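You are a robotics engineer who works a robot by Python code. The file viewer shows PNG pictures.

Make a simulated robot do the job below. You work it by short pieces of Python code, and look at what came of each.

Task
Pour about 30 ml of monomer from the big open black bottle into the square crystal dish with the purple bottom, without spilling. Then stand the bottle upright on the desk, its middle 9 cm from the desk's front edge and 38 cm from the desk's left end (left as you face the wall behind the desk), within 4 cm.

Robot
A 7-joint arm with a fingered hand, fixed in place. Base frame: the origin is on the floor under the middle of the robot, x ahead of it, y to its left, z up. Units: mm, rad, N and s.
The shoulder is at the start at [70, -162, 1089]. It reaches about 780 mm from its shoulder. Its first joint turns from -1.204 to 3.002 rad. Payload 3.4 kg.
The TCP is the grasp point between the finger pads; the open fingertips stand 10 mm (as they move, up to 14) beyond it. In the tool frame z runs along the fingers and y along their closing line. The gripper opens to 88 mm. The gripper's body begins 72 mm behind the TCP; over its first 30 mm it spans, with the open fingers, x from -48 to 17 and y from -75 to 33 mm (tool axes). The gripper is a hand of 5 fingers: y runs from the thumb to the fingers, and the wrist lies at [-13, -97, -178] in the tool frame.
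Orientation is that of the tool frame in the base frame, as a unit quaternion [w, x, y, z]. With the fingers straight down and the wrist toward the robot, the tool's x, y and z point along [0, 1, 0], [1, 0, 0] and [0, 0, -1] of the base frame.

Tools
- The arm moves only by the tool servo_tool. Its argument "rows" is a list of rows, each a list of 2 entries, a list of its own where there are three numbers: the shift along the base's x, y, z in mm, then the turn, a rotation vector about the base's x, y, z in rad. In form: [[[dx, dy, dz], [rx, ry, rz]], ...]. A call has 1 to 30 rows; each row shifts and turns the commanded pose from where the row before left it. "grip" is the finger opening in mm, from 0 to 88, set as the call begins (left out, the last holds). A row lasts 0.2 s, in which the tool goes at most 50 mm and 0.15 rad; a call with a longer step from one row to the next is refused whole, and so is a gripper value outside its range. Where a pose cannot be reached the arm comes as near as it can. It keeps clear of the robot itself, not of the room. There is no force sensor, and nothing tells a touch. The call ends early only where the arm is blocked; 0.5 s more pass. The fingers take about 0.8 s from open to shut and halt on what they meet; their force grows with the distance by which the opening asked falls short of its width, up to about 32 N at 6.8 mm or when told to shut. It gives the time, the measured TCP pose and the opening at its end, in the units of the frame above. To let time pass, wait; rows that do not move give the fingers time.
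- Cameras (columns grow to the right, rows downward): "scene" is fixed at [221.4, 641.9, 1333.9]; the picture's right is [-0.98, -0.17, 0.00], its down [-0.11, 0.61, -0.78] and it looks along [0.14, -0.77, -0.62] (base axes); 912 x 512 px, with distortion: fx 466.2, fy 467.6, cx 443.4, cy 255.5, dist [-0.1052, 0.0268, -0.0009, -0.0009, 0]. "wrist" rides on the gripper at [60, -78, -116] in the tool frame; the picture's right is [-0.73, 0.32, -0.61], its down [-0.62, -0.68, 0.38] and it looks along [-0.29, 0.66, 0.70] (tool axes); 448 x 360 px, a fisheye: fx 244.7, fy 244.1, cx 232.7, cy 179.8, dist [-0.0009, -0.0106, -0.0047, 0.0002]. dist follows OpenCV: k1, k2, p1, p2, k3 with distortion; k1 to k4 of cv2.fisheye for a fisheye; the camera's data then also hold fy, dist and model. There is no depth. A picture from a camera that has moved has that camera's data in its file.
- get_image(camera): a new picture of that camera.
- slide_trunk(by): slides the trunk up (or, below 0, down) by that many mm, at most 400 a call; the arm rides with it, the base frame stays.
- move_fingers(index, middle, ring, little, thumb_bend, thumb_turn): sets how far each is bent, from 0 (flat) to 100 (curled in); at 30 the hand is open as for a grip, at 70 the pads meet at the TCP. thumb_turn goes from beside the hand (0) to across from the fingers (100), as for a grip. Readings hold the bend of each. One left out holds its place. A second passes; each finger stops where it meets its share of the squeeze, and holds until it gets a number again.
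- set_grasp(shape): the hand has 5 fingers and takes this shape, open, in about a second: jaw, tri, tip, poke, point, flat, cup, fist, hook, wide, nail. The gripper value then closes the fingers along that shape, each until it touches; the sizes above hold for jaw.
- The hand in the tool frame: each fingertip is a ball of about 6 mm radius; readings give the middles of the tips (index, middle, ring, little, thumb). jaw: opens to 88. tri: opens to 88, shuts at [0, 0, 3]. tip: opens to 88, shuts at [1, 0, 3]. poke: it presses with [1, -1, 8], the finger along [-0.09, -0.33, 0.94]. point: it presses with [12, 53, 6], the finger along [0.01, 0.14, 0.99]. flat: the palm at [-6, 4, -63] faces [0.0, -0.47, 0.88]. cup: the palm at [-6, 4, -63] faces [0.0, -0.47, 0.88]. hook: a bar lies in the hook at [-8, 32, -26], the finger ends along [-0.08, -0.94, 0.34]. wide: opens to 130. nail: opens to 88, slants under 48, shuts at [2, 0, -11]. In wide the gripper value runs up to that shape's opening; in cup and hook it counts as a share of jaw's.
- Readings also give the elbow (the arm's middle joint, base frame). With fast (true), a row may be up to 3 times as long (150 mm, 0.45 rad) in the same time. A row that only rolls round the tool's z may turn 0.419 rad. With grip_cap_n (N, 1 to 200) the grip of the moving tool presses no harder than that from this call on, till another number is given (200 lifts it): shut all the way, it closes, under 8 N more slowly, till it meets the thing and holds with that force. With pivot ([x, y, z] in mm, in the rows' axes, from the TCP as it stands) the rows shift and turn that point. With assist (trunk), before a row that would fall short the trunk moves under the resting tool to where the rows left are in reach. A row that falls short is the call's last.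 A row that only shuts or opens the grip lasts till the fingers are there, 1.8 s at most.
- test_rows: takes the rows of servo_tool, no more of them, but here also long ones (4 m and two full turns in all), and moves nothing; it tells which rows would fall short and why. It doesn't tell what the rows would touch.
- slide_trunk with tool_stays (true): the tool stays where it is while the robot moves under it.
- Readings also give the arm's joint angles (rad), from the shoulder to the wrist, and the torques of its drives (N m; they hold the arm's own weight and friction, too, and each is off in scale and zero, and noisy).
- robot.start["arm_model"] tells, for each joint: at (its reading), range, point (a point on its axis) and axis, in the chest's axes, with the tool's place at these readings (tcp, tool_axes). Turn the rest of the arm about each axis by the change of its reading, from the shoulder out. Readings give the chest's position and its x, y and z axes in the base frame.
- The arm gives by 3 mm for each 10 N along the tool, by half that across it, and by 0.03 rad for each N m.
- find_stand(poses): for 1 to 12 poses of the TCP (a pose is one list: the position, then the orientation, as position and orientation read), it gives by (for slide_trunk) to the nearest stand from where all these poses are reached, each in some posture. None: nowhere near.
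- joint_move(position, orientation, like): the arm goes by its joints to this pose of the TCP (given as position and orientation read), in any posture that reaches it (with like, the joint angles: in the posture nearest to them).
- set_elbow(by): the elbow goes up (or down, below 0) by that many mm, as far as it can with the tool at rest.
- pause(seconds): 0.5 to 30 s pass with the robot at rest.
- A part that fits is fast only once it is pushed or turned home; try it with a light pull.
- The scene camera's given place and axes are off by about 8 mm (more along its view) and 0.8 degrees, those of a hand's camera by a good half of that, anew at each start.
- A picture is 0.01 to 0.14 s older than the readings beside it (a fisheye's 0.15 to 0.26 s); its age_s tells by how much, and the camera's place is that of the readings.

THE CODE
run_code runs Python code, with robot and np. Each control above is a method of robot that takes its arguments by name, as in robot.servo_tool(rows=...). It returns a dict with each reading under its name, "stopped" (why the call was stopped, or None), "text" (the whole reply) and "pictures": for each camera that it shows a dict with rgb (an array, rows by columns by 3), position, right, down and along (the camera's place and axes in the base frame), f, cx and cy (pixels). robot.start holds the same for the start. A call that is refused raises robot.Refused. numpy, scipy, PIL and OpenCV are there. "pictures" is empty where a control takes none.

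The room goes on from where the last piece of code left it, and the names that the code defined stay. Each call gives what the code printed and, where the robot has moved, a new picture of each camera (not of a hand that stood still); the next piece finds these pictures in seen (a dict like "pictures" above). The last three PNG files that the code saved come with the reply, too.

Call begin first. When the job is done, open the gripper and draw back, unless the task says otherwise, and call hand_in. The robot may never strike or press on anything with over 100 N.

Request:
begin()

```text
The code runs in /workdir/runs/start0.
time: 0.0
position: [548.1, -19.6, 1058.9]
orientation: [0.0, 0.707, 0.708, 0.001]
finger_gap: 87.6
shape: jaw
bend: [30.0, 30.0, 30.0, 30.0, 30.0, 97.0]
fingertips: [[5.3, 49.0, 1.5], [-9.0, 50.3, 2.9], [-22.9, 48.5, 0.0], [-36.5, 48.0, -16.3], [0.8, -50.5, 0.7]]
joint angles: [2.03, 0.433, -1.691, 1.66, -1.761, 1.389, -1.885]
joint torques: [11.97, -0.54, 5.43, -1.43, -0.35, -0.1, -0.03]
elbow: [336.5, -265.8, 1214.9]
trunk travel left (down, up): [-575.0, 365.0]
chest position: [1.1, -1.5, 1089.0]
chest axes: [[1.0, 0.0002, -0.001], [-0.0002, 1.0, 0.0012], [0.001, -0.0012, 1.0]]
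at 0 s; pictures: scene, wrist
```

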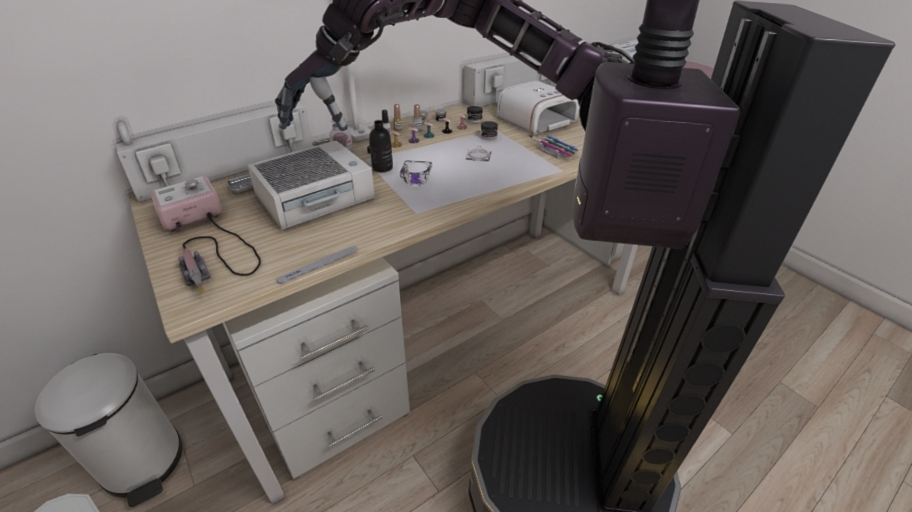

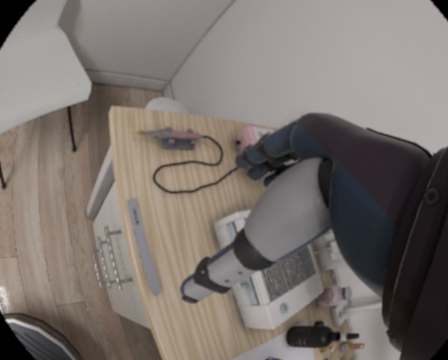

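```python
import json
from PIL import Image
s=robot.start
for k,v in s.items():
    if k not in('pictures','text'): print(k,v)
for c,p in s['pictures'].items():
    print(c,{k:v for k,v in p.items() if k!='rgb'})
im=Image.fromarray(s['pictures']['scene']['rgb'])
im.crop((330,80,590,230)).resize((1300,750),Image.LANCZOS).save('a.png')
im.crop((100,100,400,360)).resize((1200,1040),Image.LANCZOS).save('b.png')
```

```text
stopped None
time 0.0
position [548.1, -19.6, 1058.9]
orientation [0.0, 0.707, 0.708, 0.001]
finger_gap 87.6
shape jaw
bend [30.0, 30.0, 30.0, 30.0, 30.0, 97.0]
fingertips [[5.3, 49.0, 1.5], [-9.0, 50.3, 2.9], [-22.9, 48.5, 0.0], [-36.5, 48.0, -16.3], [0.8, -50.5, 0.7]]
joint angles [2.03, 0.433, -1.691, 1.66, -1.761, 1.389, -1.885]
joint torques [11.97, -0.54, 5.43, -1.43, -0.35, -0.1, -0.03]
elbow [336.5, -265.8, 1214.9]
trunk travel left (down, up) [-575.0, 365.0]
chest position [1.1, -1.5, 1089.0]
chest axes [[1.0, 0.0002, -0.001], [-0.0002, 1.0, 0.0012], [0.001, -0.0012, 1.0]]
arm_model {'at': [2.02964, 0.43214, -1.69157, 1.66033, -1.76104, 1.38998, -1.88461], 'range': [[-1.15192, 2.96706], [-0.40143, 2.56563], [-2.56563, 2.56563], [0.03491, 2.51327], [-2.86234, 2.86234], [-1.41372, 1.41372], [-3.00197, 3.00197]], 'point': [[68.9, -93.8, 0.2], [68.9, -160.4, 0.3], [144.3, -199.1, 37.7], [332.5, -263.9, 127.1], [386.0, -195.3, 142.0], [448.4, -29.3, 149.0], [481.6, -29.3, 105.1]], 'axis': [[0.0, -1.0, 0.0012], [0.4438, -0.0011, -0.8961], [0.8137, -0.4183, 0.4035], [-0.3954, 0.1104, 0.9118], [0.3515, 0.9354, 0.0391], [-0.7585, 0.3091, -0.5737], [0.603, -0.001, -0.7977]], 'slides': [False, False, False, False, False, False, False], 'tcp': [545.6, -16.9, -28.7], 'tool_axes': [[0.0009, 1.0, -0.0006], [1.0, -0.0009, 0.0015], [0.0015, -0.0006, -1.0]]}
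scene {'position': array([ 221.4,  641.9, 1333.9]), 'right': array([-0.9848, -0.1738,  0.    ]), 'down': array([-0.1085,  0.6146, -0.7813]), 'along': array([ 0.1358, -0.7694, -0.6241]), 'f': 466.2, 'cx': 443.4, 'cy': 255.5, 'fy': 467.6, 'dist': array([-0.1052,  0.0268, -0.0009, -0.0009,  0.    ]), 'model': 'radial', 'age_s': 0.098}
wrist {'position': array([ 468.9,   41.2, 1175.2]), 'right': array([ 0.3239, -0.7268,  0.6056]), 'down': array([-0.6819, -0.6231, -0.3831]), 'along': array([ 0.6558, -0.2888, -0.6975]), 'f': 244.7, 'cx': 232.7, 'cy': 179.8, 'fy': 244.1, 'dist': array([-0.0009, -0.0106, -0.0047,  0.0002]), 'model': 'fisheye', 'age_s': 0.229}
at 0 s; pictures: a.png, b.png
```

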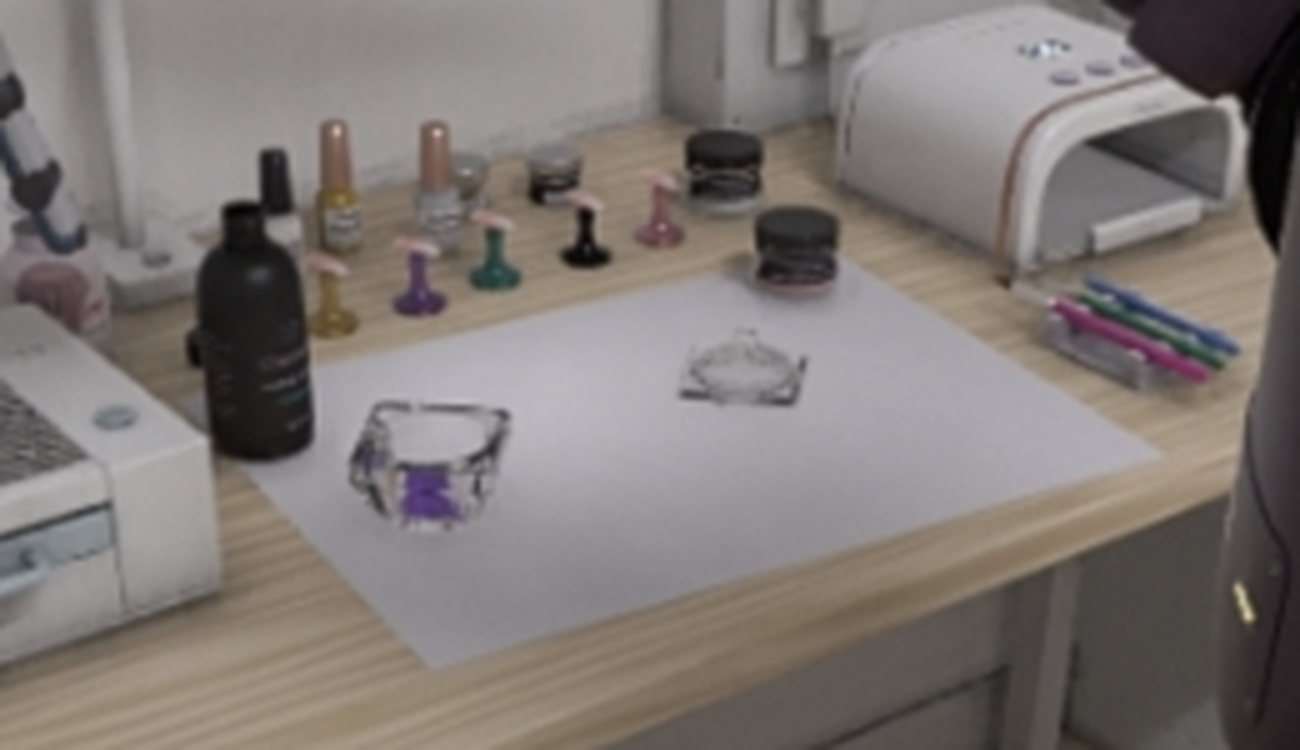

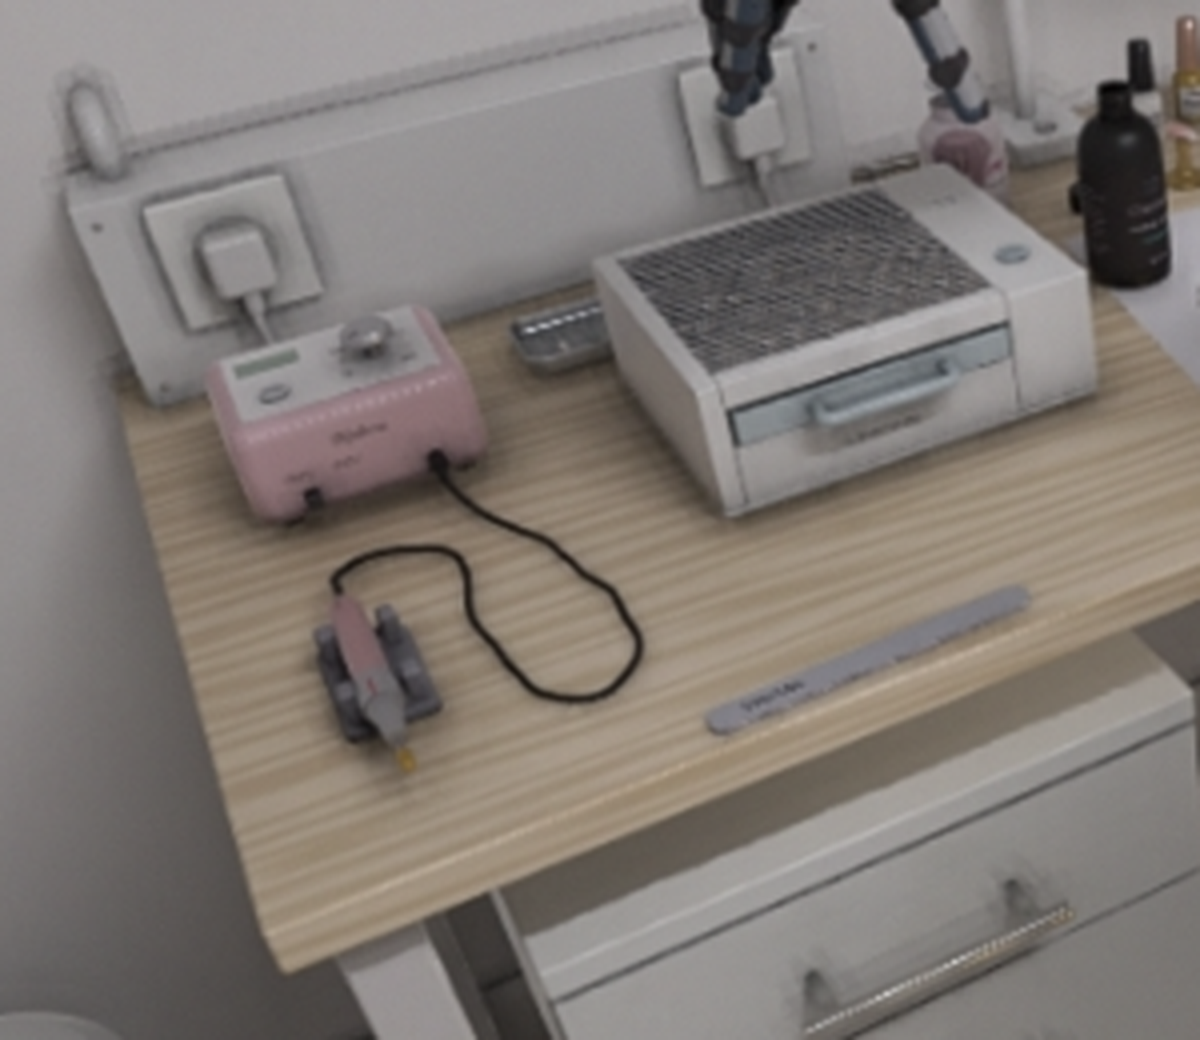

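```python
import cv2, pickle
from scipy.spatial.transform import Rotation as Rot
np.set_printoptions(precision=3,suppress=True,linewidth=160)
def Kmat(p): return np.array([[p['f'],0,p['cx']],[0,p['fy'],p['cy']],[0,0,1.]])
def Rcam(p): return np.array([p['right'],p['down'],p['along']]).T
def ray(p,uv):
    a=np.array(uv,float).reshape(1,1,2)
    if p['model']=='fisheye':
        x=(uv[0]-p['cx'])/p['f'];y=(uv[1]-p['cy'])/p['fy'];rd=np.hypot(x,y);k=p['dist'];th=rd
        for i in range(30): th=rd/(1+k[0]*th**2+k[1]*th**4+k[2]*th**6+k[3]*th**8)
        d=np.array([x/max(rd,1e-9)*np.sin(th),y/max(rd,1e-9)*np.sin(th),np.cos(th)])
    else:
        n=cv2.undistortPoints(a,Kmat(p),np.array(p['dist'])).ravel(); d=np.array([n[0],n[1],1])
    d=Rcam(p)@d
    return np.array(p['position'],float),d/np.linalg.norm(d)
def proj(p,X):
    X=np.atleast_2d(np.array(X,float)); c=(X-p['position'])@Rcam(p)
    if p['model']=='fisheye':
        r=np.hypot(c[:,0],c[:,1]);th=np.arctan2(r,c[:,2]);k=p['dist']
        rd=th*(1+k[0]*th**2+k[1]*th**4+k[2]*th**6+k[3]*th**8)
        return np.c_[p['cx']+p['f']*rd*c[:,0]/r,p['cy']+p['fy']*rd*c[:,1]/r]
    return cv2.projectPoints(c,np.zeros(3),np.zeros(3),Kmat(p),np.array(p['dist']))[0].reshape(-1,2)
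def onz(p,uv,z):
    o,d=ray(p,uv); return o+d*(z-o[2])/d[2]
def tri(obs):
    A=np.zeros((3,3));b=np.zeros(3);rs=[ray(p,uv) for p,uv in obs]
    for o,d in rs:
        M=np.eye(3)-np.outer(d,d);A+=M;b+=M@o
    X=np.linalg.solve(A,b)
    return X,np.array([np.linalg.norm(np.cross(X-o,d)) for o,d in rs])
def crop(p,box,sc,name,gam=1.0):
    a=p['rgb'] if isinstance(p,dict) else p
    if gam!=1: a=(255*(a/255.)**gam).astype(np.uint8)
    im=Image.fromarray(a).crop(box); im=im.resize((int(im.width*sc),int(im.height*sc)),Image.BICUBIC); im.save(name)
S0=s['pictures']['scene'];W0=s['pictures']['wrist']
crop(W0,(0,0,448,360),3,'a.png')
print(tri([(S0,(168,336)),(W0,(111,106))]))
print(tri([(S0,(379,123)),(W0,(340,336))]))
print(tri([(S0,(278,280)),(W0,(132,200))]))
print(tri([(S0,(357,249)),(W0,(157,294))]))
```

```text
(array([803.793, 201.887, 729.926]), array([9.476, 9.476]))
(array([ 639.551, -652.996,  778.961]), array([11.119, 11.119]))
(array([666.773,  28.635, 729.238]), array([4.994, 4.994]))
(array([ 545.128, -109.788,  715.514]), array([0.683, 0.683]))
at 0 s; pictures: a.png
```

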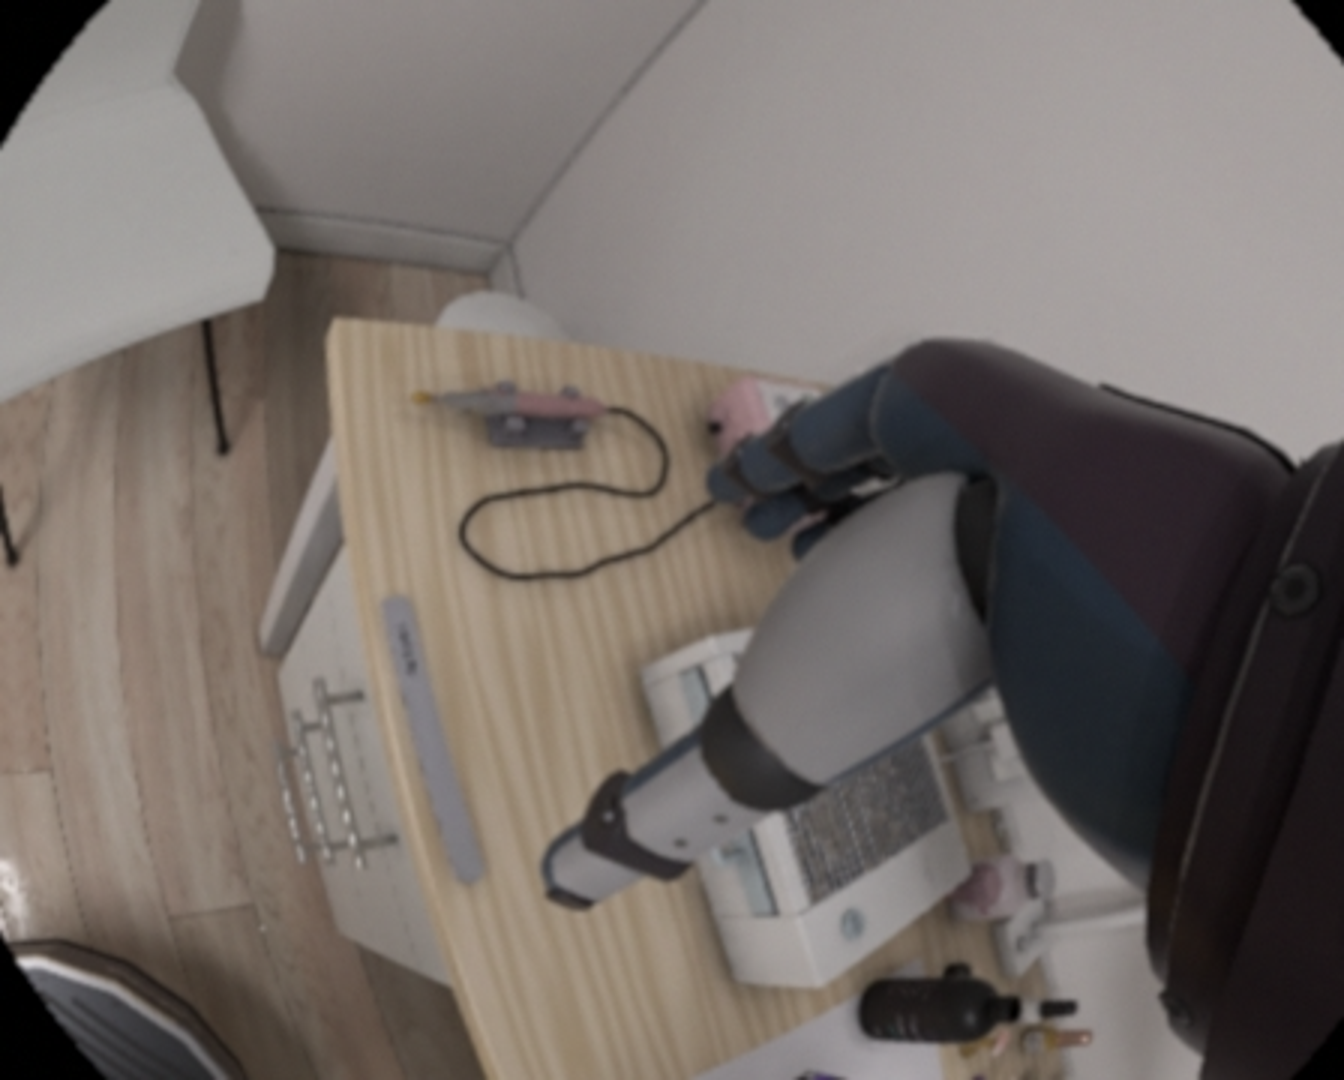

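```python
for z in (720,750):
  print(z)
  for n,uv in dict(cornerFL=(168,336),cornerBL=(129,198),bottle=(382,166),dish=(416,180),lid=(478.5,157),paperFL=(416.5,213.5),paperFR=(562,171),paperBR=(499,133),paperBL=(367,160),edgeR=(575,172),collFL=(282,229),collFR=(374,198),lampbase=(360,137),jar=(489,135)).items():
    print(' ',n,onz(S0,uv,z))
print(onz(W0,(111,106),725),onz(W0,(292,337),725))
def topview(p,z,name,xr=(200,1200),yr=(-1000,400),sc=1):
    xs=np.arange(xr[1],xr[0],-1/sc);ys=np.arange(yr[1],yr[0],-1/sc)
    X,Y=np.meshgrid(xs,ys,indexing='ij')
    uv=proj(p,np.c_[X.ravel(),Y.ravel(),np.full(X.size,z)]).astype(np.float32)
    im=cv2.remap(p['rgb'],uv[:,0].reshape(X.shape),uv[:,1].reshape(X.shape),cv2.INTER_CUBIC)
    im=np.ascontiguousarray(im)
    for x in range(xr[0],xr[1],100):
        r=int((xr[1]-x)*sc);cv2.line(im,(0,r),(im.shape[1],r),(0,160,255),1);cv2.putText(im,str(x),(0,r),0,0.5,(255,0,0))
    for y in range(yr[0],yr[1],100):
        c=int((yr[1]-y)*sc);cv2.line(im,(c,0),(c,im.shape[0]),(0,160,255),1);cv2.putText(im,str(y),(c,12),0,0.5,(255,0,0))
    Image.fromarray(im).save(name)
topview(S0,725,'a.png',xr=(-100,1300),yr=(-1200,400),sc=0.8)
```

```text
720
  cornerFL [800.238 197.984 720.   ]
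  cornerBL [1211.833 -208.444  720.   ]
  bottle [ 593.214 -478.288  720.   ]
  dish [ 482.161 -417.374  720.   ]
  lid [ 334.086 -579.467  720.   ]
  paperFL [ 445.76  -261.009  720.   ]
  paperFR [  96.923 -539.036  720.   ]
  paperBR [ 288.906 -758.081  720.   ]
  paperBL [ 645.839 -506.406  720.   ]
  edgeR [  61.204 -540.262  720.   ]
  collFL [ 737.441 -146.125  720.   ]
  collFR [ 566.033 -311.147  720.   ]
  lampbase [ 715.155 -653.244  720.   ]
  jar [ 318.792 -736.857  720.   ]
750
  cornerFL [771.951 219.677 750.   ]
  cornerBL [1163.432 -166.89   750.   ]
  bottle [ 575.044 -423.546  750.   ]
  dish [ 469.418 -365.61   750.   ]
  lid [ 328.579 -519.781  750.   ]
  paperFL [ 434.796 -216.886  750.   ]
  paperFR [ 103.006 -481.327  750.   ]
  paperBR [ 285.607 -689.667  750.   ]
  paperBL [ 625.098 -450.291  750.   ]
  edgeR [  69.032 -482.492  750.   ]
  collFL [ 712.223 -107.615  750.   ]
  collFR [ 549.192 -264.573  750.   ]
  lampbase [ 691.026 -589.953  750.   ]
  jar [ 314.032 -669.48   750.   ]
[819.555 207.008 725.   ] [ 591.637 -499.558  725.   ]
at 0 s; pictures: a.png
```

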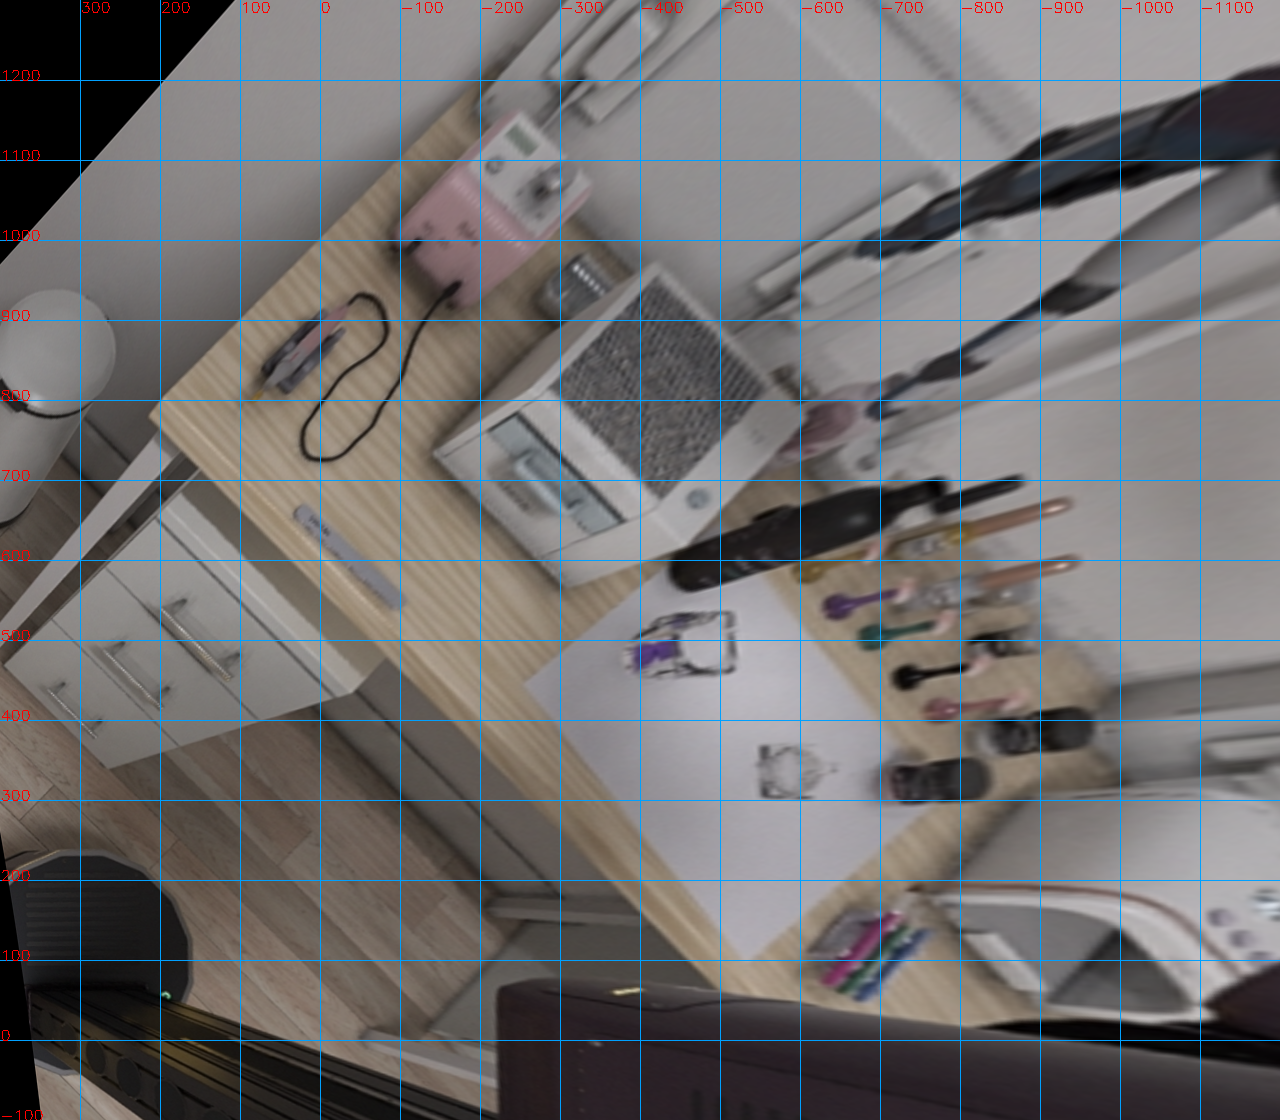

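```python
AM=s['arm_model']
def q2R(q): return Rot.from_quat([q[1],q[2],q[3],q[0]]).as_matrix()
def R2q(R):
    q=Rot.from_matrix(R).as_quat(); return [float(q[3]),float(q[0]),float(q[1]),float(q[2])]
def fk(q,chest=(1.1,-1.5,1089.)):
    R=np.eye(3);t=np.zeros(3);pts=[]
    for i in range(7):
        p=np.array(AM['point'][i]);a=np.array(AM['axis'][i]);a=a/np.linalg.norm(a)
        pts.append(R@p+t+chest)
        Ri=Rot.from_rotvec(a*(q[i]-AM['at'][i])).as_matrix()
        t=R@(p-Ri@p)+t;R=R@Ri
    return R@np.array(AM['tcp'])+t+chest,R@np.array(AM['tool_axes']).T,np.array(pts)
def Rhp(h,p,r=0):
    h,p,r=np.radians([h,p,r])
    z=np.array([np.cos(h)*np.cos(p),np.sin(h)*np.cos(p),-np.sin(p)]);y=np.array([np.sin(h),-np.cos(h),0]);x=np.cross(y,z)
    return np.array([x,y,z]).T@Rot.from_rotvec([0,0,r]).as_matrix()
cur=s
def pose(): return np.array(cur['position']),q2R(cur['orientation'])
def mkrows(P,R,step=30,rstep=0.1,frm=None,n=None):
    p0,R0=frm or pose()
    d=np.array(P,float)-p0;rv=Rot.from_matrix(R@R0.T).as_rotvec()
    n=n or max(1,int(np.ceil(max(np.linalg.norm(d)/step,np.linalg.norm(rv)/rstep))))
    return [[(d/n).tolist(),(rv/n).tolist()]]*n
def rep(r):
    print('t',r['time'],'stop',r['stopped'],'pos',r['position'],'gap',r['finger_gap'],'q',r['joint angles'],'elbow',r['elbow'],'chest',r['chest position'][2])
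def servo(rows,**k):
    global cur
    for i in range(0,len(rows),30):
        cur=robot.servo_tool(rows=rows[i:i+30],**k)
        if cur['stopped']: print(cur['text']);break
    return cur
def go(P,R,step=30,rstep=0.1,**k):
    servo(mkrows(P,R,step,rstep),**k);p,Rm=pose()
    rep(cur);print('  err',np.array(P)-p,np.degrees(Rot.from_matrix(R@Rm.T).as_rotvec()))
V={}
def snap(name,cam='wrist'):
    r=robot.get_image(camera=cam);p=r['pictures'][cam]
    p=dict(p);p['tcp']=np.array(r.get('position',cur['position']));p['R']=q2R(r.get('orientation',cur['orientation']));V[name]=p;return p
print(fk(s['joint angles']))
rows=mkrows([480,-120,1020],Rhp(-5,35))
print(len(rows));print(robot.test_rows(rows=rows)['text'])
```

```text
(array([ 546.911,  -18.499, 1060.78 ]), array([[ 0.001,  1.   ,  0.002],
       [ 1.   , -0.001,  0.001],
       [ 0.001,  0.002, -1.   ]]), array([[  70.   ,  -95.3  , 1089.2  ],
       [  70.   , -161.9  , 1089.3  ],
       [ 145.357, -200.672, 1126.712],
       [ 333.468, -265.65 , 1216.17 ],
       [ 387.016, -197.109, 1231.171],
       [ 449.551,  -31.169, 1238.373],
       [ 482.791,  -31.102, 1194.503]]))
19
every row is in reach
fingertips at the last pose, as now bent (base frame): [[478.0, -168.0, 1024.0], [471.0, -168.0, 1012.0], [461.0, -167.0, 1003.0], [440.0, -164.0, 1001.0], [483.0, -69.0, 1021.0]]
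at 0 s; pictures: scene, wrist
```

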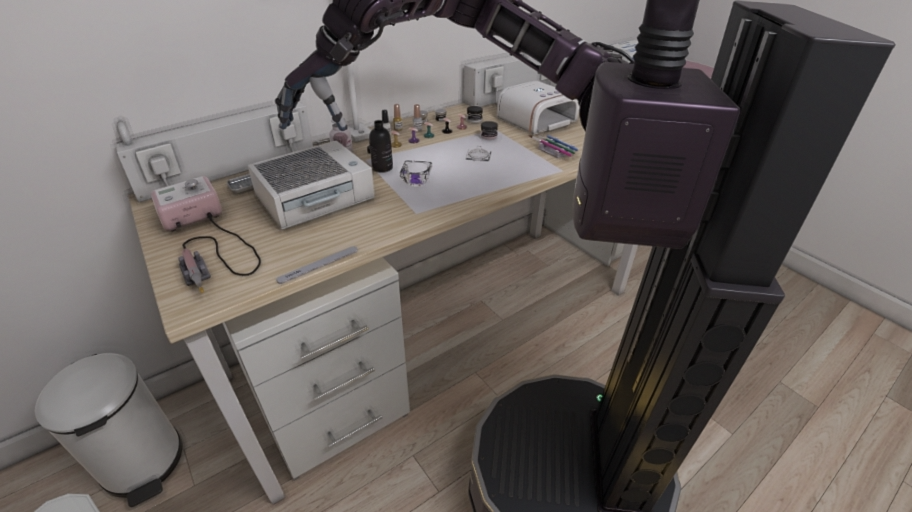

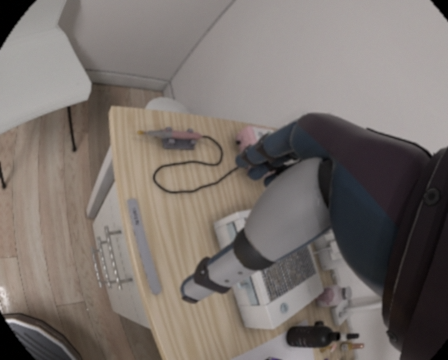

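```python
go([480,-120,1020],Rhp(-5,35))
p=snap('w1');print({k:v for k,v in p.items() if k!='rgb'});crop(p,(0,0,448,360),3,'a.png')
```

```text
t 4.3 stop None pos [479.1, -120.3, 1020.8] gap 87.6 q [2.538, -0.014, -2.508, 2.227, -1.67, 1.368, 0.709] elbow [265.6, -137.9, 1329.8] chest 1089.5
  err [ 0.9  0.3 -0.8] [-0.175  0.242  0.074]
{'position': array([ 424.6,  -36.9, 1137.2]), 'right': array([-0.938, -0.241, -0.249]), 'down': array([ 0.018,  0.683, -0.73 ]), 'along': array([ 0.346, -0.69 , -0.636]), 'f': 244.7, 'cx': 232.7, 'cy': 179.8, 'fy': 244.1, 'dist': array([-0.001, -0.011, -0.005,  0.   ]), 'model': 'fisheye', 'age_s': 0.243, 'tcp': array([ 479.1, -120.3, 1020.8]), 'R': array([[ 0.568, -0.088,  0.818],
       [-0.053, -0.996, -0.071],
       [ 0.821, -0.003, -0.57 ]])}
at 4 s; pictures: scene, wrist, a.png
```

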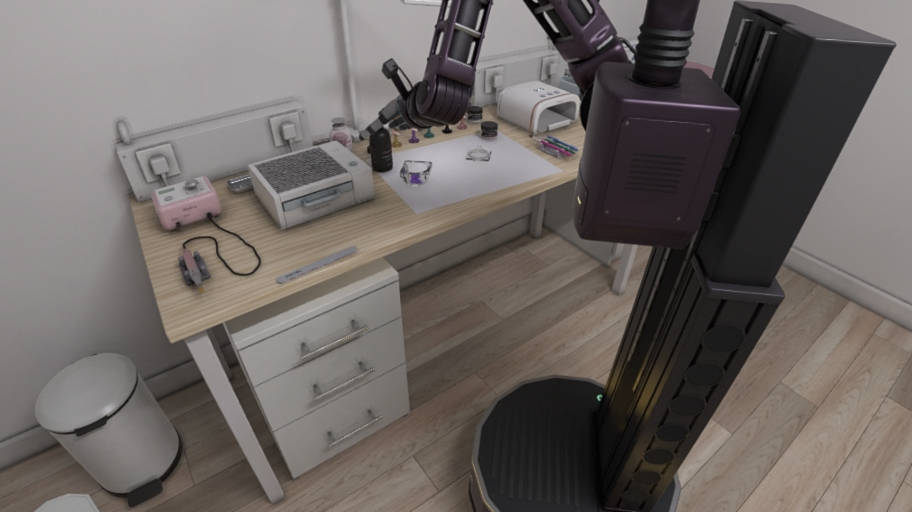

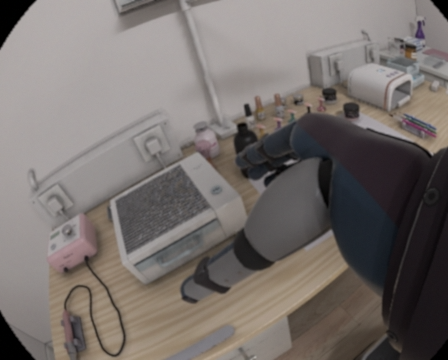

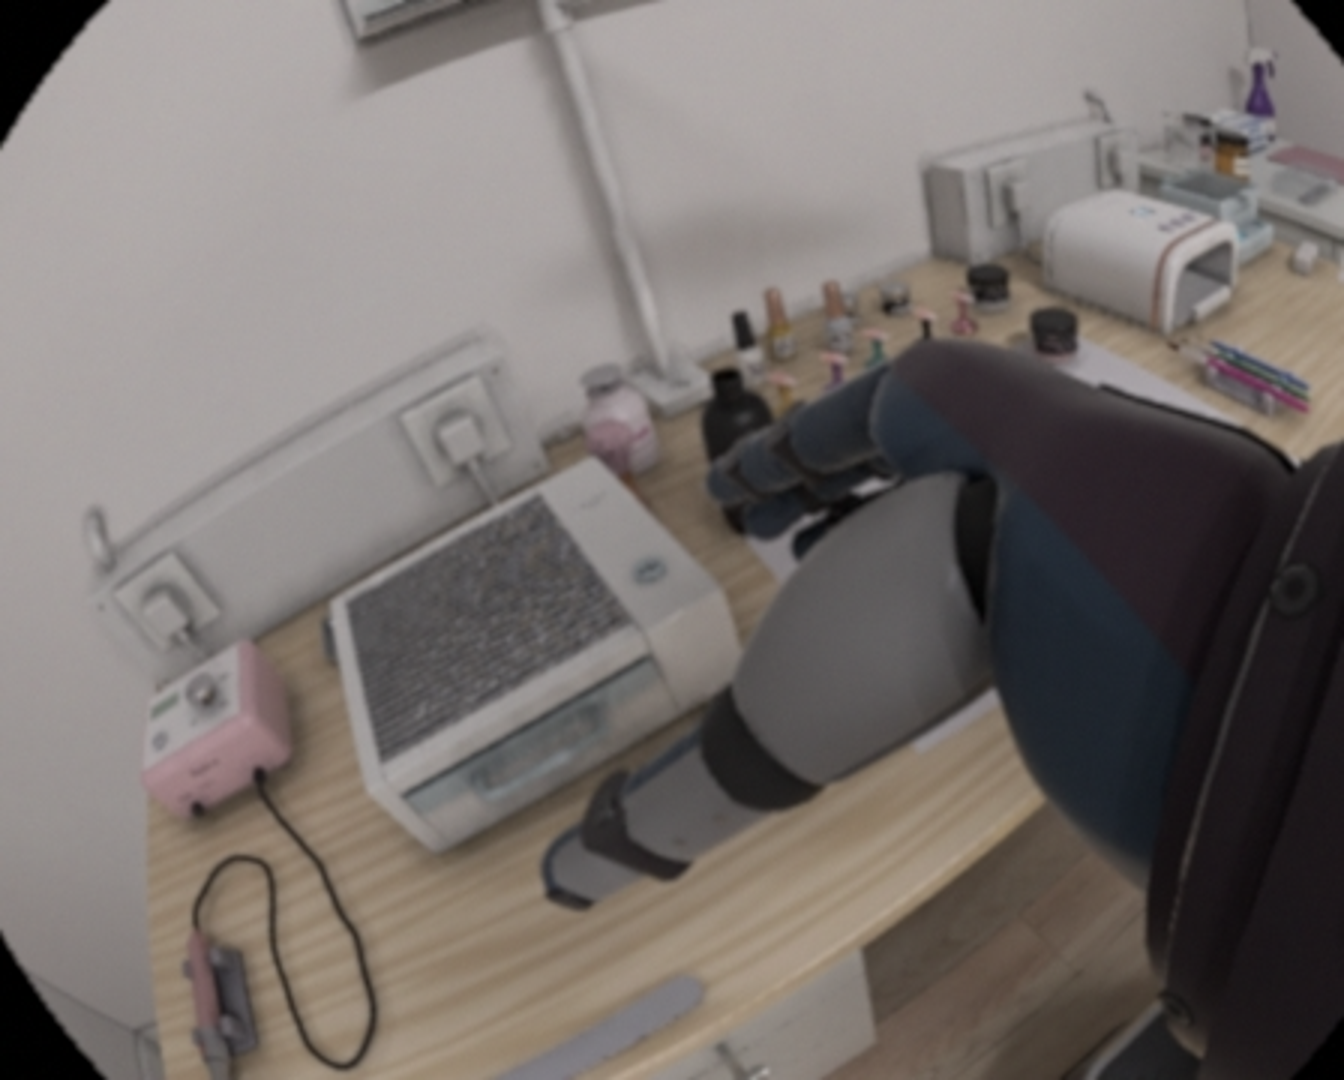

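```python
V['w0']=dict(W0,tcp=np.array(s['position']),R=q2R(s['orientation']))
V['s0']=S0
cur=robot.slide_trunk(by=-100,tool_stays=True);rep(cur)
rows=mkrows([500,-170,1020],Rhp(-15,0))
print(robot.test_rows(rows=rows)['text'])
```

```text
t 6.4 stop None pos [478.9, -120.0, 1021.3] gap 87.6 q [2.773, 0.101, -2.431, 2.124, -1.503, 1.4, 0.34] elbow [203.0, -175.8, 1269.1] chest 988.8
would fall short: row 4, 5, 6, 7 (row 4: joint 3, 6 at its end (1 is at the shoulder); short by 8.0 mm and 0.087 rad; the last pose is in reach with the trunk moved by 150.0 mm; with assist the robot looks for a place from which the rows are in reach)
fingertips at the last pose, as now bent (base frame): [[488.0, -217.0, 1025.0], [489.0, -218.0, 1011.0], [486.0, -217.0, 997.0], [471.0, -211.0, 984.0], [513.0, -121.0, 1020.0]]
at 6 s; pictures: scene, wrist
```

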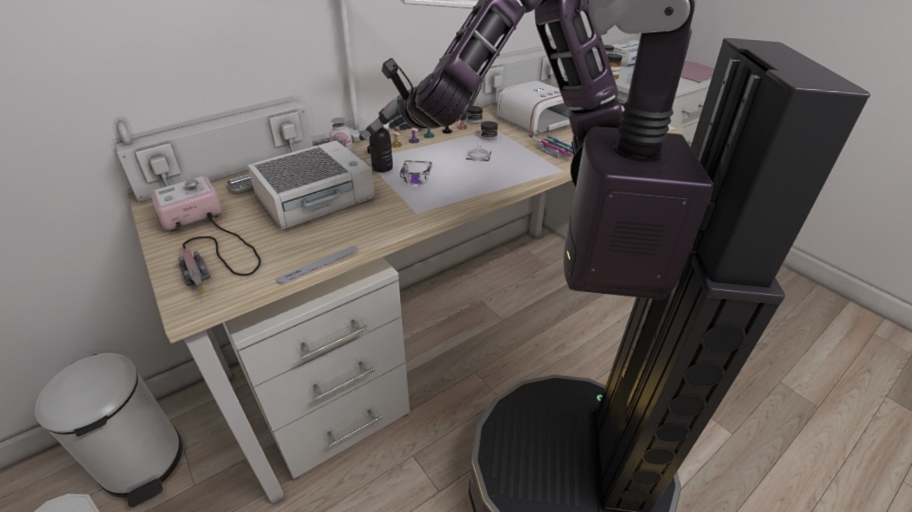

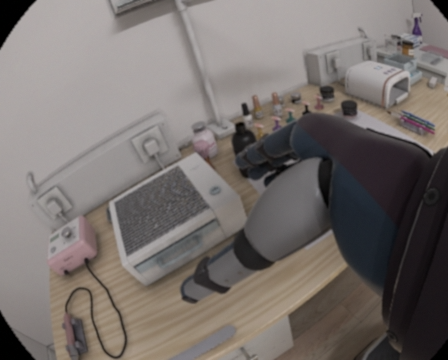

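```python
from scipy.optimize import least_squares
lo=np.array([r[0] for r in AM['range']]);hi=np.array([r[1] for r in AM['range']])
def ik(P,R,q0,cz,w=0.02,qref=None):
    qref=q0 if qref is None else qref
    def f(q):
        p,Rm,_=fk(q,(1.1,-1.5,cz))
        return np.r_[(p-P)/10,Rot.from_matrix(Rm@R.T).as_rotvec()*20,w*(q-qref)]
    r=least_squares(f,np.clip(q0,lo+1e-3,hi-1e-3),bounds=(lo,hi))
    return r.x,np.linalg.norm(r.fun[:6])
def iks(P,R,cz,n=25):
    rng=np.random.default_rng(0);out=[]
    for i in range(n):
        q,e=ik(P,R,rng.uniform(lo,hi),cz,0.01)
        if e<0.05: out.append(q)
    out.sort(key=lambda q:fk(q,(1.1,-1.5,cz))[2][3][2])
    for q in out:
        pts=fk(q,(1.1,-1.5,cz))[2];print(q.round(2),'elbow',pts[3].round(),'wrist',pts[5].round(),'margin',np.minimum(q-lo,hi-q).min().round(2))
    return out
print('grasp');o=iks([590,-475,800],Rhp(-5,22),1050)
print('view');o=iks([560,-220,1000],Rhp(0,10),1050)
```

```text
grasp
[ 0.47  0.1   0.62  1.51 -0.35 -0.68  1.47] elbow [ 228. -209.  788.] wrist [ 430. -364.  855.] margin 0.5
[ 0.31  0.44  0.19  1.51 -0.38 -0.84  2.07] elbow [ 182. -300.  796.] wrist [ 430. -364.  855.] margin 0.58
[ 0.58 -0.03  0.83  1.5   2.86  0.62 -1.98] elbow [ 255. -175.  801.] wrist [ 429. -364.  855.] margin 0.0
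[ 0.29  0.59  0.02  1.51 -0.35 -0.9   2.28] elbow [ 172. -333.  813.] wrist [ 430. -364.  855.] margin 0.52
[ 0.3   0.65 -0.05  1.5   2.8   0.92 -0.78] elbow [ 169. -347.  822.] wrist [ 429. -364.  855.] margin 0.06
[ 0.35  0.85 -0.34  1.51  2.86  0.99 -0.5 ] elbow [ 168. -387.  861.] wrist [ 429. -364.  855.] margin 0.0
[ 0.63  1.07 -0.91  1.51 -0.17 -1.07  3.  ] elbow [ 183. -422.  925.] wrist [ 430. -364.  855.] margin 0.0
[ 0.63  1.07 -0.91  1.51 -0.17 -1.07  3.  ] elbow [ 183. -422.  925.] wrist [ 430. -364.  855.] margin 0.0
[ 1.31 -0.18  1.92  1.5  -2.86  0.61  2.64] elbow [ 366. -133.  963.] wrist [ 430. -364.  855.] margin 0.0
[ 1.08  1.14 -1.58  1.51 -0.07 -1.1  -3.  ] elbow [ 207. -431.  977.] wrist [ 430. -364.  855.] margin 0.0
[ 1.08  1.14 -1.58  1.51 -0.07 -1.1  -3.  ] elbow [ 207. -431.  977.] wrist [ 430. -364.  855.] margin 0.0
[ 1.28  1.12 -1.88  1.51 -0.03 -1.1  -2.89] elbow [ 219. -429.  998.] wrist [ 430. -364.  855.] margin 0.12
[ 1.55 -0.05  2.28  1.5   0.37 -0.72 -0.98] elbow [ 379. -169. 1024.] wrist [ 429. -364.  855.] margin 0.29
[ 1.7   0.13  2.57  1.5  -2.76  0.82  1.79] elbow [ 375. -218. 1066.] wrist [ 430. -364.  855.] margin 0.0
view
[ 0.51 -0.03 -0.13  2.18  2.37  1.41 -1.34] elbow [ 246. -149.  795.] wrist [ 383. -123. 1018.] margin 0.0
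[ 0.51 -0.03 -0.13  2.18  2.37  1.41 -1.34] elbow [ 246. -149.  795.] wrist [ 383. -123. 1018.] margin 0.0
[ 0.51 -0.03 -0.13  2.18 -0.78 -1.41  1.8 ] elbow [ 247. -148.  795.] wrist [ 383. -123. 1019.] margin 0.0
[ 0.51 -0.03 -0.13  2.18 -0.78 -1.41  1.8 ] elbow [ 247. -148.  795.] wrist [ 383. -123. 1019.] margin 0.0
[ 0.51 -0.03 -0.13  2.18 -0.78 -1.41  1.8 ] elbow [ 247. -148.  795.] wrist [ 383. -123. 1019.] margin 0.0
[ 0.51 -0.03 -0.13  2.18 -0.78 -1.41  1.8 ] elbow [ 247. -148.  795.] wrist [ 383. -123. 1019.] margin 0.0
[ 0.5  -0.17 -0.03  2.18 -0.81 -1.3   1.69] elbow [ 242. -109.  797.] wrist [ 383. -123. 1019.] margin 0.11
[ 0.52 -0.4   0.14  2.18  2.31  1.1  -1.65] elbow [236. -45. 815.] wrist [ 383. -123. 1018.] margin 0.0
[ 0.52 -0.4   0.14  2.18 -0.83 -1.1   1.49] elbow [236. -45. 815.] wrist [ 383. -123. 1019.] margin 0.0
at 6 s; pictures: none, as the robot has not moved
```

```python
for P,h,p_ in (([560,-150,1000],10,10),([600,-120,1000],20,5),([600,-150,980],10,15),([620,-100,1000],20,0)):
    t=robot.test_rows(rows=mkrows(P,Rhp(h,p_)))['text'];print(P,h,p_,t.split('\n')[0])
print(tri([(V['w1'],(184,3)),(S0,(344,0))]))
print(tri([(V['w1'],(220,124)),(S0,(357,129))]))
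```

```text
[560, -150, 1000] 10 10 would fall short: row 5, 6 (row 5: joint 3, 6 at its end (1 is at the shoulder); short by 11.0 mm and 0.07 rad; the last pose is in reach with the trunk moved by -50.0 mm; with assist the robot looks for a place from which the rows are in reach)
[600, -120, 1000] 20 5 every row is in reach
[600, -150, 980] 10 15 every row is in reach
[620, -100, 1000] 20 0 would fall short: row 7, 8 (row 7: joint 3, 6 at its end (1 is at the shoulder); short by 8.0 mm and 0.052 rad; another posture of the arm reaches the last pose; with assist the robot looks for a place from which the rows are in reach)
(array([ 610.217, -412.38 , 1160.218]), array([15.407, 15.407]))
(array([  886.279, -1048.023,   578.052]), array([15.989, 15.989]))
at 6 s; pictures: scene, wrist
```

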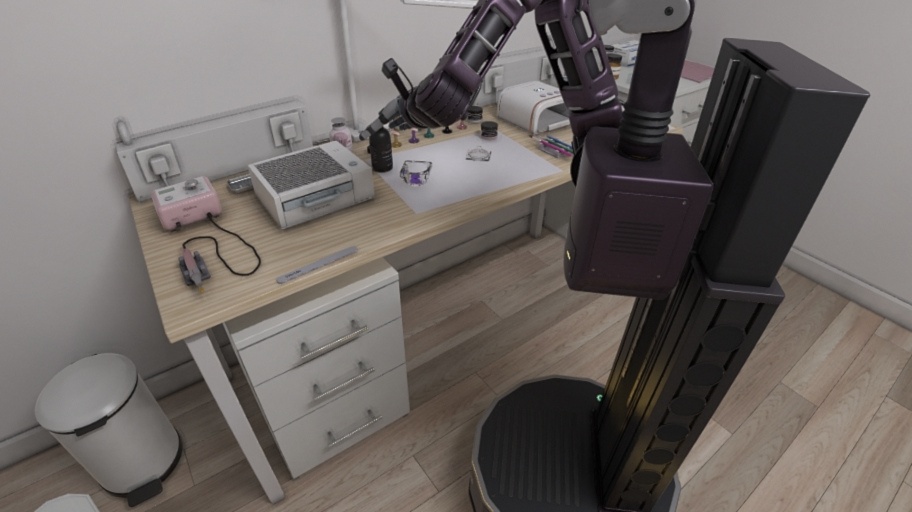

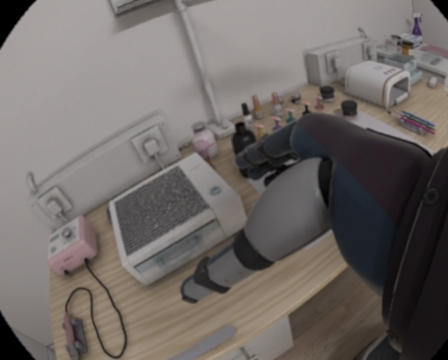

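```python
go([600,-120,1000],Rhp(20,5))
p=snap('w2');crop(p,(0,0,448,360),3,'a.png')
```

```text
t 8.3 stop None pos [599.7, -120.5, 1000.6] gap 87.8 q [2.374, 0.332, -2.564, 2.094, -2.644, 1.408, 0.77] elbow [294.5, -247.8, 1186.3] chest 988.9
  err [ 0.3  0.5 -0.6] [-0.152 -0.378  0.113]
at 8 s; pictures: scene, wrist, a.png
```

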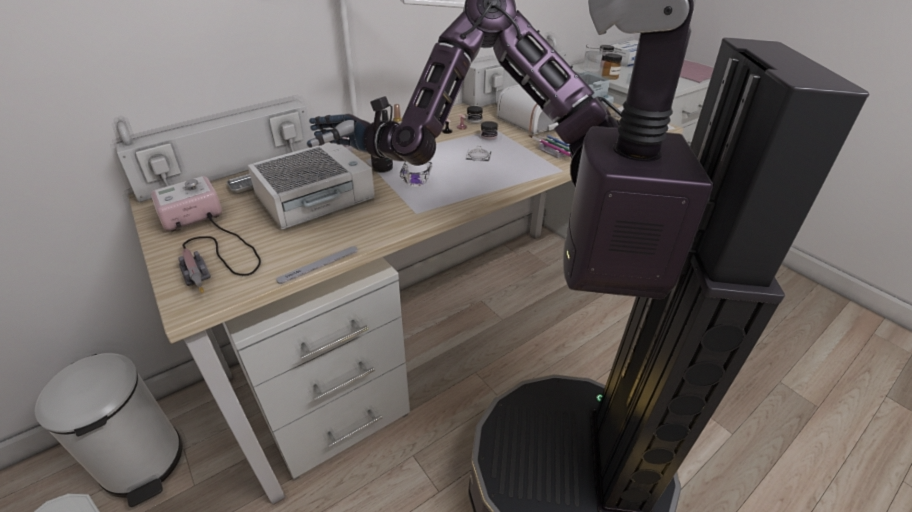

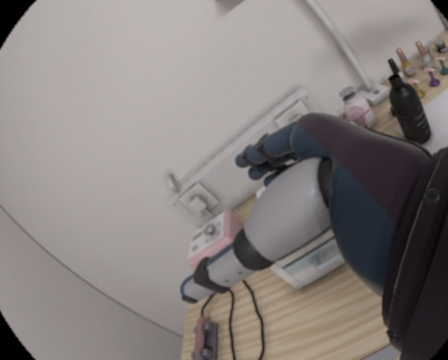

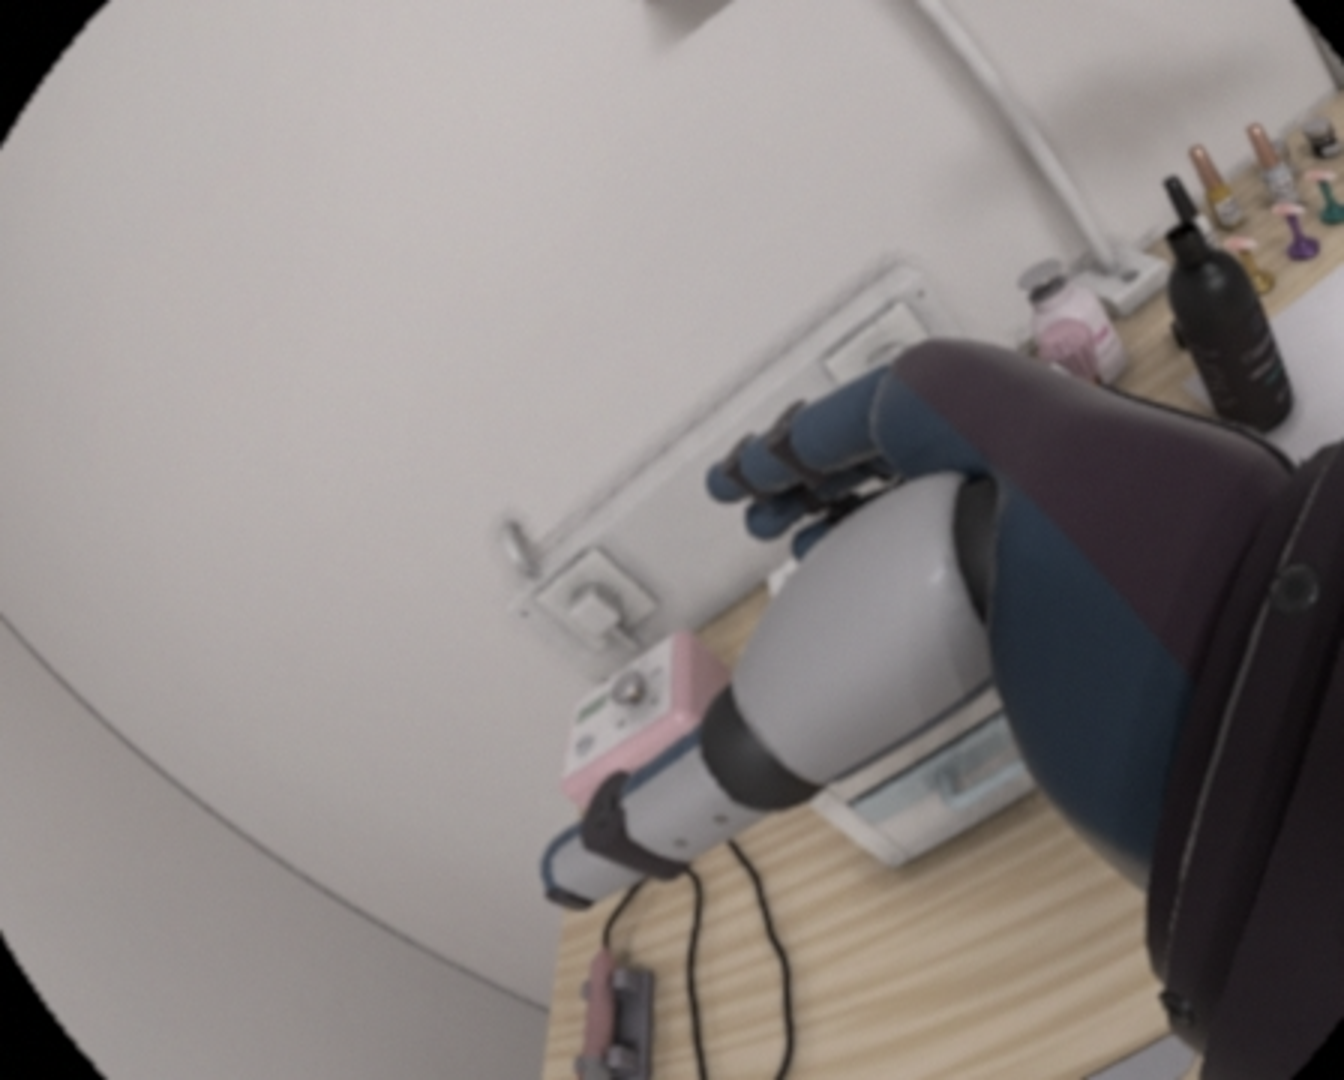

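```python
Ud=np.array([-1,-1,0])/2**.5;Vd=np.array([1,-1,0])/2**.5;C0=np.array([800,200,725.])
def uvz(X): X=np.array(X)-C0;return np.array([X@Ud,X@Vd,X[2]])
sc=seen['scene'];crop(sc,(320,0,520,60),6,'a.png')
for z in (1050,1100,1150,1200):
    print(z,[ (onz(sc,uv,z).round(),uvz(onz(sc,uv,z)).round()) for uv in ((404,3),(470,8),(344,0))])
print(tri([(V['w1'],(242.3,125)),(V['w2'],(394,77.5)),(V['w0'],(340,336))]))
for P,h,p_ in (([600,-120,1000],20,5),([560,-140,980],10,20),([540,-200,950],0,25)):
    print(P);iks(P,Rhp(h,p_),989,12)
```

```text
1050 [(array([ 643., -999., 1050.]), array([959., 737., 325.])), (array([ 417., -950., 1050.]), array([1084.,  542.,  325.])), (array([  865., -1035.,  1050.]), array([827., 919., 325.]))]
1100 [(array([ 569., -710., 1100.]), array([807., 480., 375.])), (array([ 382., -669., 1100.]), array([910., 319., 375.])), (array([ 752., -740., 1100.]), array([698., 630., 375.]))]
1150 [(array([ 495., -421., 1150.]), array([655., 223., 425.])), (array([ 348., -389., 1150.]), array([736.,  97., 425.])), (array([ 638., -444., 1150.]), array([570., 341., 425.]))]
1200 [(array([ 420., -132., 1200.]), array([503., -34., 475.])), (array([ 314., -109., 1200.]), array([ 562., -126.,  475.])), (array([ 525., -149., 1200.]), array([441.,  52., 475.]))]
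(array([ 590.49 , -492.999,  881.41 ]), array([3.455, 3.744, 4.383]))
[600, -120, 1000]
[ 0.71  0.01 -0.28  2.09  2.66  1.41 -1.28] elbow [ 293. -159.  773.] wrist [ 399.  -90. 1003.] margin 0.0
[ 0.71  0.01 -0.28  2.09 -0.49 -1.41  1.86] elbow [ 293. -158.  773.] wrist [ 399.  -90. 1003.] margin 0.0
[ 0.66 -0.4   0.03  2.09  2.57  1.16 -1.72] elbow [267. -42. 781.] wrist [ 399.  -90. 1003.] margin 0.0
[ 2.36  0.33 -2.56  2.09 -2.66  1.41  0.77] elbow [ 295. -248. 1185.] wrist [ 399.  -90. 1003.] margin 0.0
[ 2.36  0.33 -2.56  2.09 -2.66  1.41  0.77] elbow [ 295. -248. 1185.] wrist [ 399.  -90. 1003.] margin 0.0
[ 2.36  0.33 -2.56  2.09 -2.66  1.41  0.77] elbow [ 295. -248. 1185.] wrist [ 399.  -90. 1003.] margin 0.0
[ 2.36  0.33 -2.56  2.09 -2.66  1.41  0.77] elbow [ 295. -248. 1185.] wrist [ 399.  -90. 1003.] margin 0.0
[560, -140, 980]
[ 2.47  0.3  -2.54  2.17 -2.26  1.41  0.61] elbow [ 275. -236. 1210.] wrist [ 374.  -74. 1029.] margin 0.0
[ 2.47  0.3  -2.54  2.17 -2.26  1.41  0.61] elbow [ 275. -236. 1210.] wrist [ 374.  -74. 1029.] margin 0.0
[ 2.47  0.3  -2.54  2.17 -2.26  1.41  0.61] elbow [ 275. -236. 1210.] wrist [ 374.  -74. 1029.] margin 0.0
[ 2.47  0.3  -2.54  2.17  0.88 -1.41 -2.54] elbow [ 275. -236. 1210.] wrist [ 374.  -74. 1029.] margin 0.0
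[540, -200, 950]
at 8 s; pictures: a.png
```

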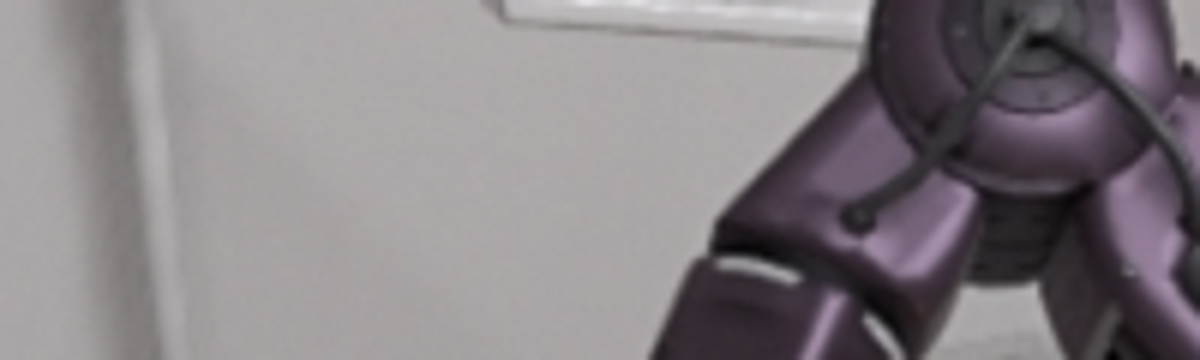

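```python
camP=V['w1']['R'].T@(V['w1']['position']-V['w1']['tcp']);camR=V['w1']['R'].T@Rcam(V['w1'])
print(camP,camR.T)
def vcam(P,R):
    p=dict(W0);p['position']=np.array(P)+R@camP;M=R@camR;p['right'],p['down'],p['along']=M.T;return p
q1=np.array([2.773, 0.101, -2.431, 2.124, -1.503, 1.4, 0.34])
for d in (-2.5,-2,-1.5,-1,0,1,1.5,2,2.5):
    q=q1.copy();q[6]+=d;P,R,_=fk(q,(1.1,-1.5,989))
    print(d,P.round(),proj(vcam(P,R),[[495,-421,1150],[569,-710,1100],[348,-389,1150],[700,-650,1150]]).round().tolist())
```

```text
[  60.222  -78.65  -116.885] [[-0.724  0.324 -0.609]
 [-0.626 -0.68   0.383]
 [-0.29   0.658  0.695]]
-2.5 [ 429. -151. 1006.] [[292.0, 317.0], [243.0, 309.0], [267.0, 396.0], [281.0, 272.0]]
-2 [ 435. -140.  997.] [[345.0, 261.0], [301.0, 266.0], [352.0, 344.0], [319.0, 217.0]]
-1.5 [ 446. -128.  995.] [[370.0, 189.0], [334.0, 203.0], [408.0, 265.0], [329.0, 151.0]]
-1 [ 459. -120.  999.] [[363.0, 111.0], [336.0, 131.0], [430.0, 171.0], [309.0, 86.0]]
0 [ 478. -119. 1023.] [[250.0, -4.0], [247.0, 17.0], [353.0, -14.0], [189.0, 14.0]]
1 [ 475. -138. 1047.] [[67.0, 41.0], [89.0, 34.0], [118.0, -63.0], [54.0, 88.0]]
1.5 [ 466. -150. 1052.] [[18.0, 135.0], [34.0, 103.0], [-0.0, 25.0], [33.0, 167.0]]
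2 [ 453. -159. 1049.] [[28.0, 238.0], [25.0, 191.0], [-48.0, 171.0], [56.0, 244.0]]
2.5 [ 441. -164. 1040.] [[87.0, 315.0], [61.0, 268.0], [-4.0, 309.0], [112.0, 296.0]]
at 8 s; pictures: none, as the robot has not moved
```

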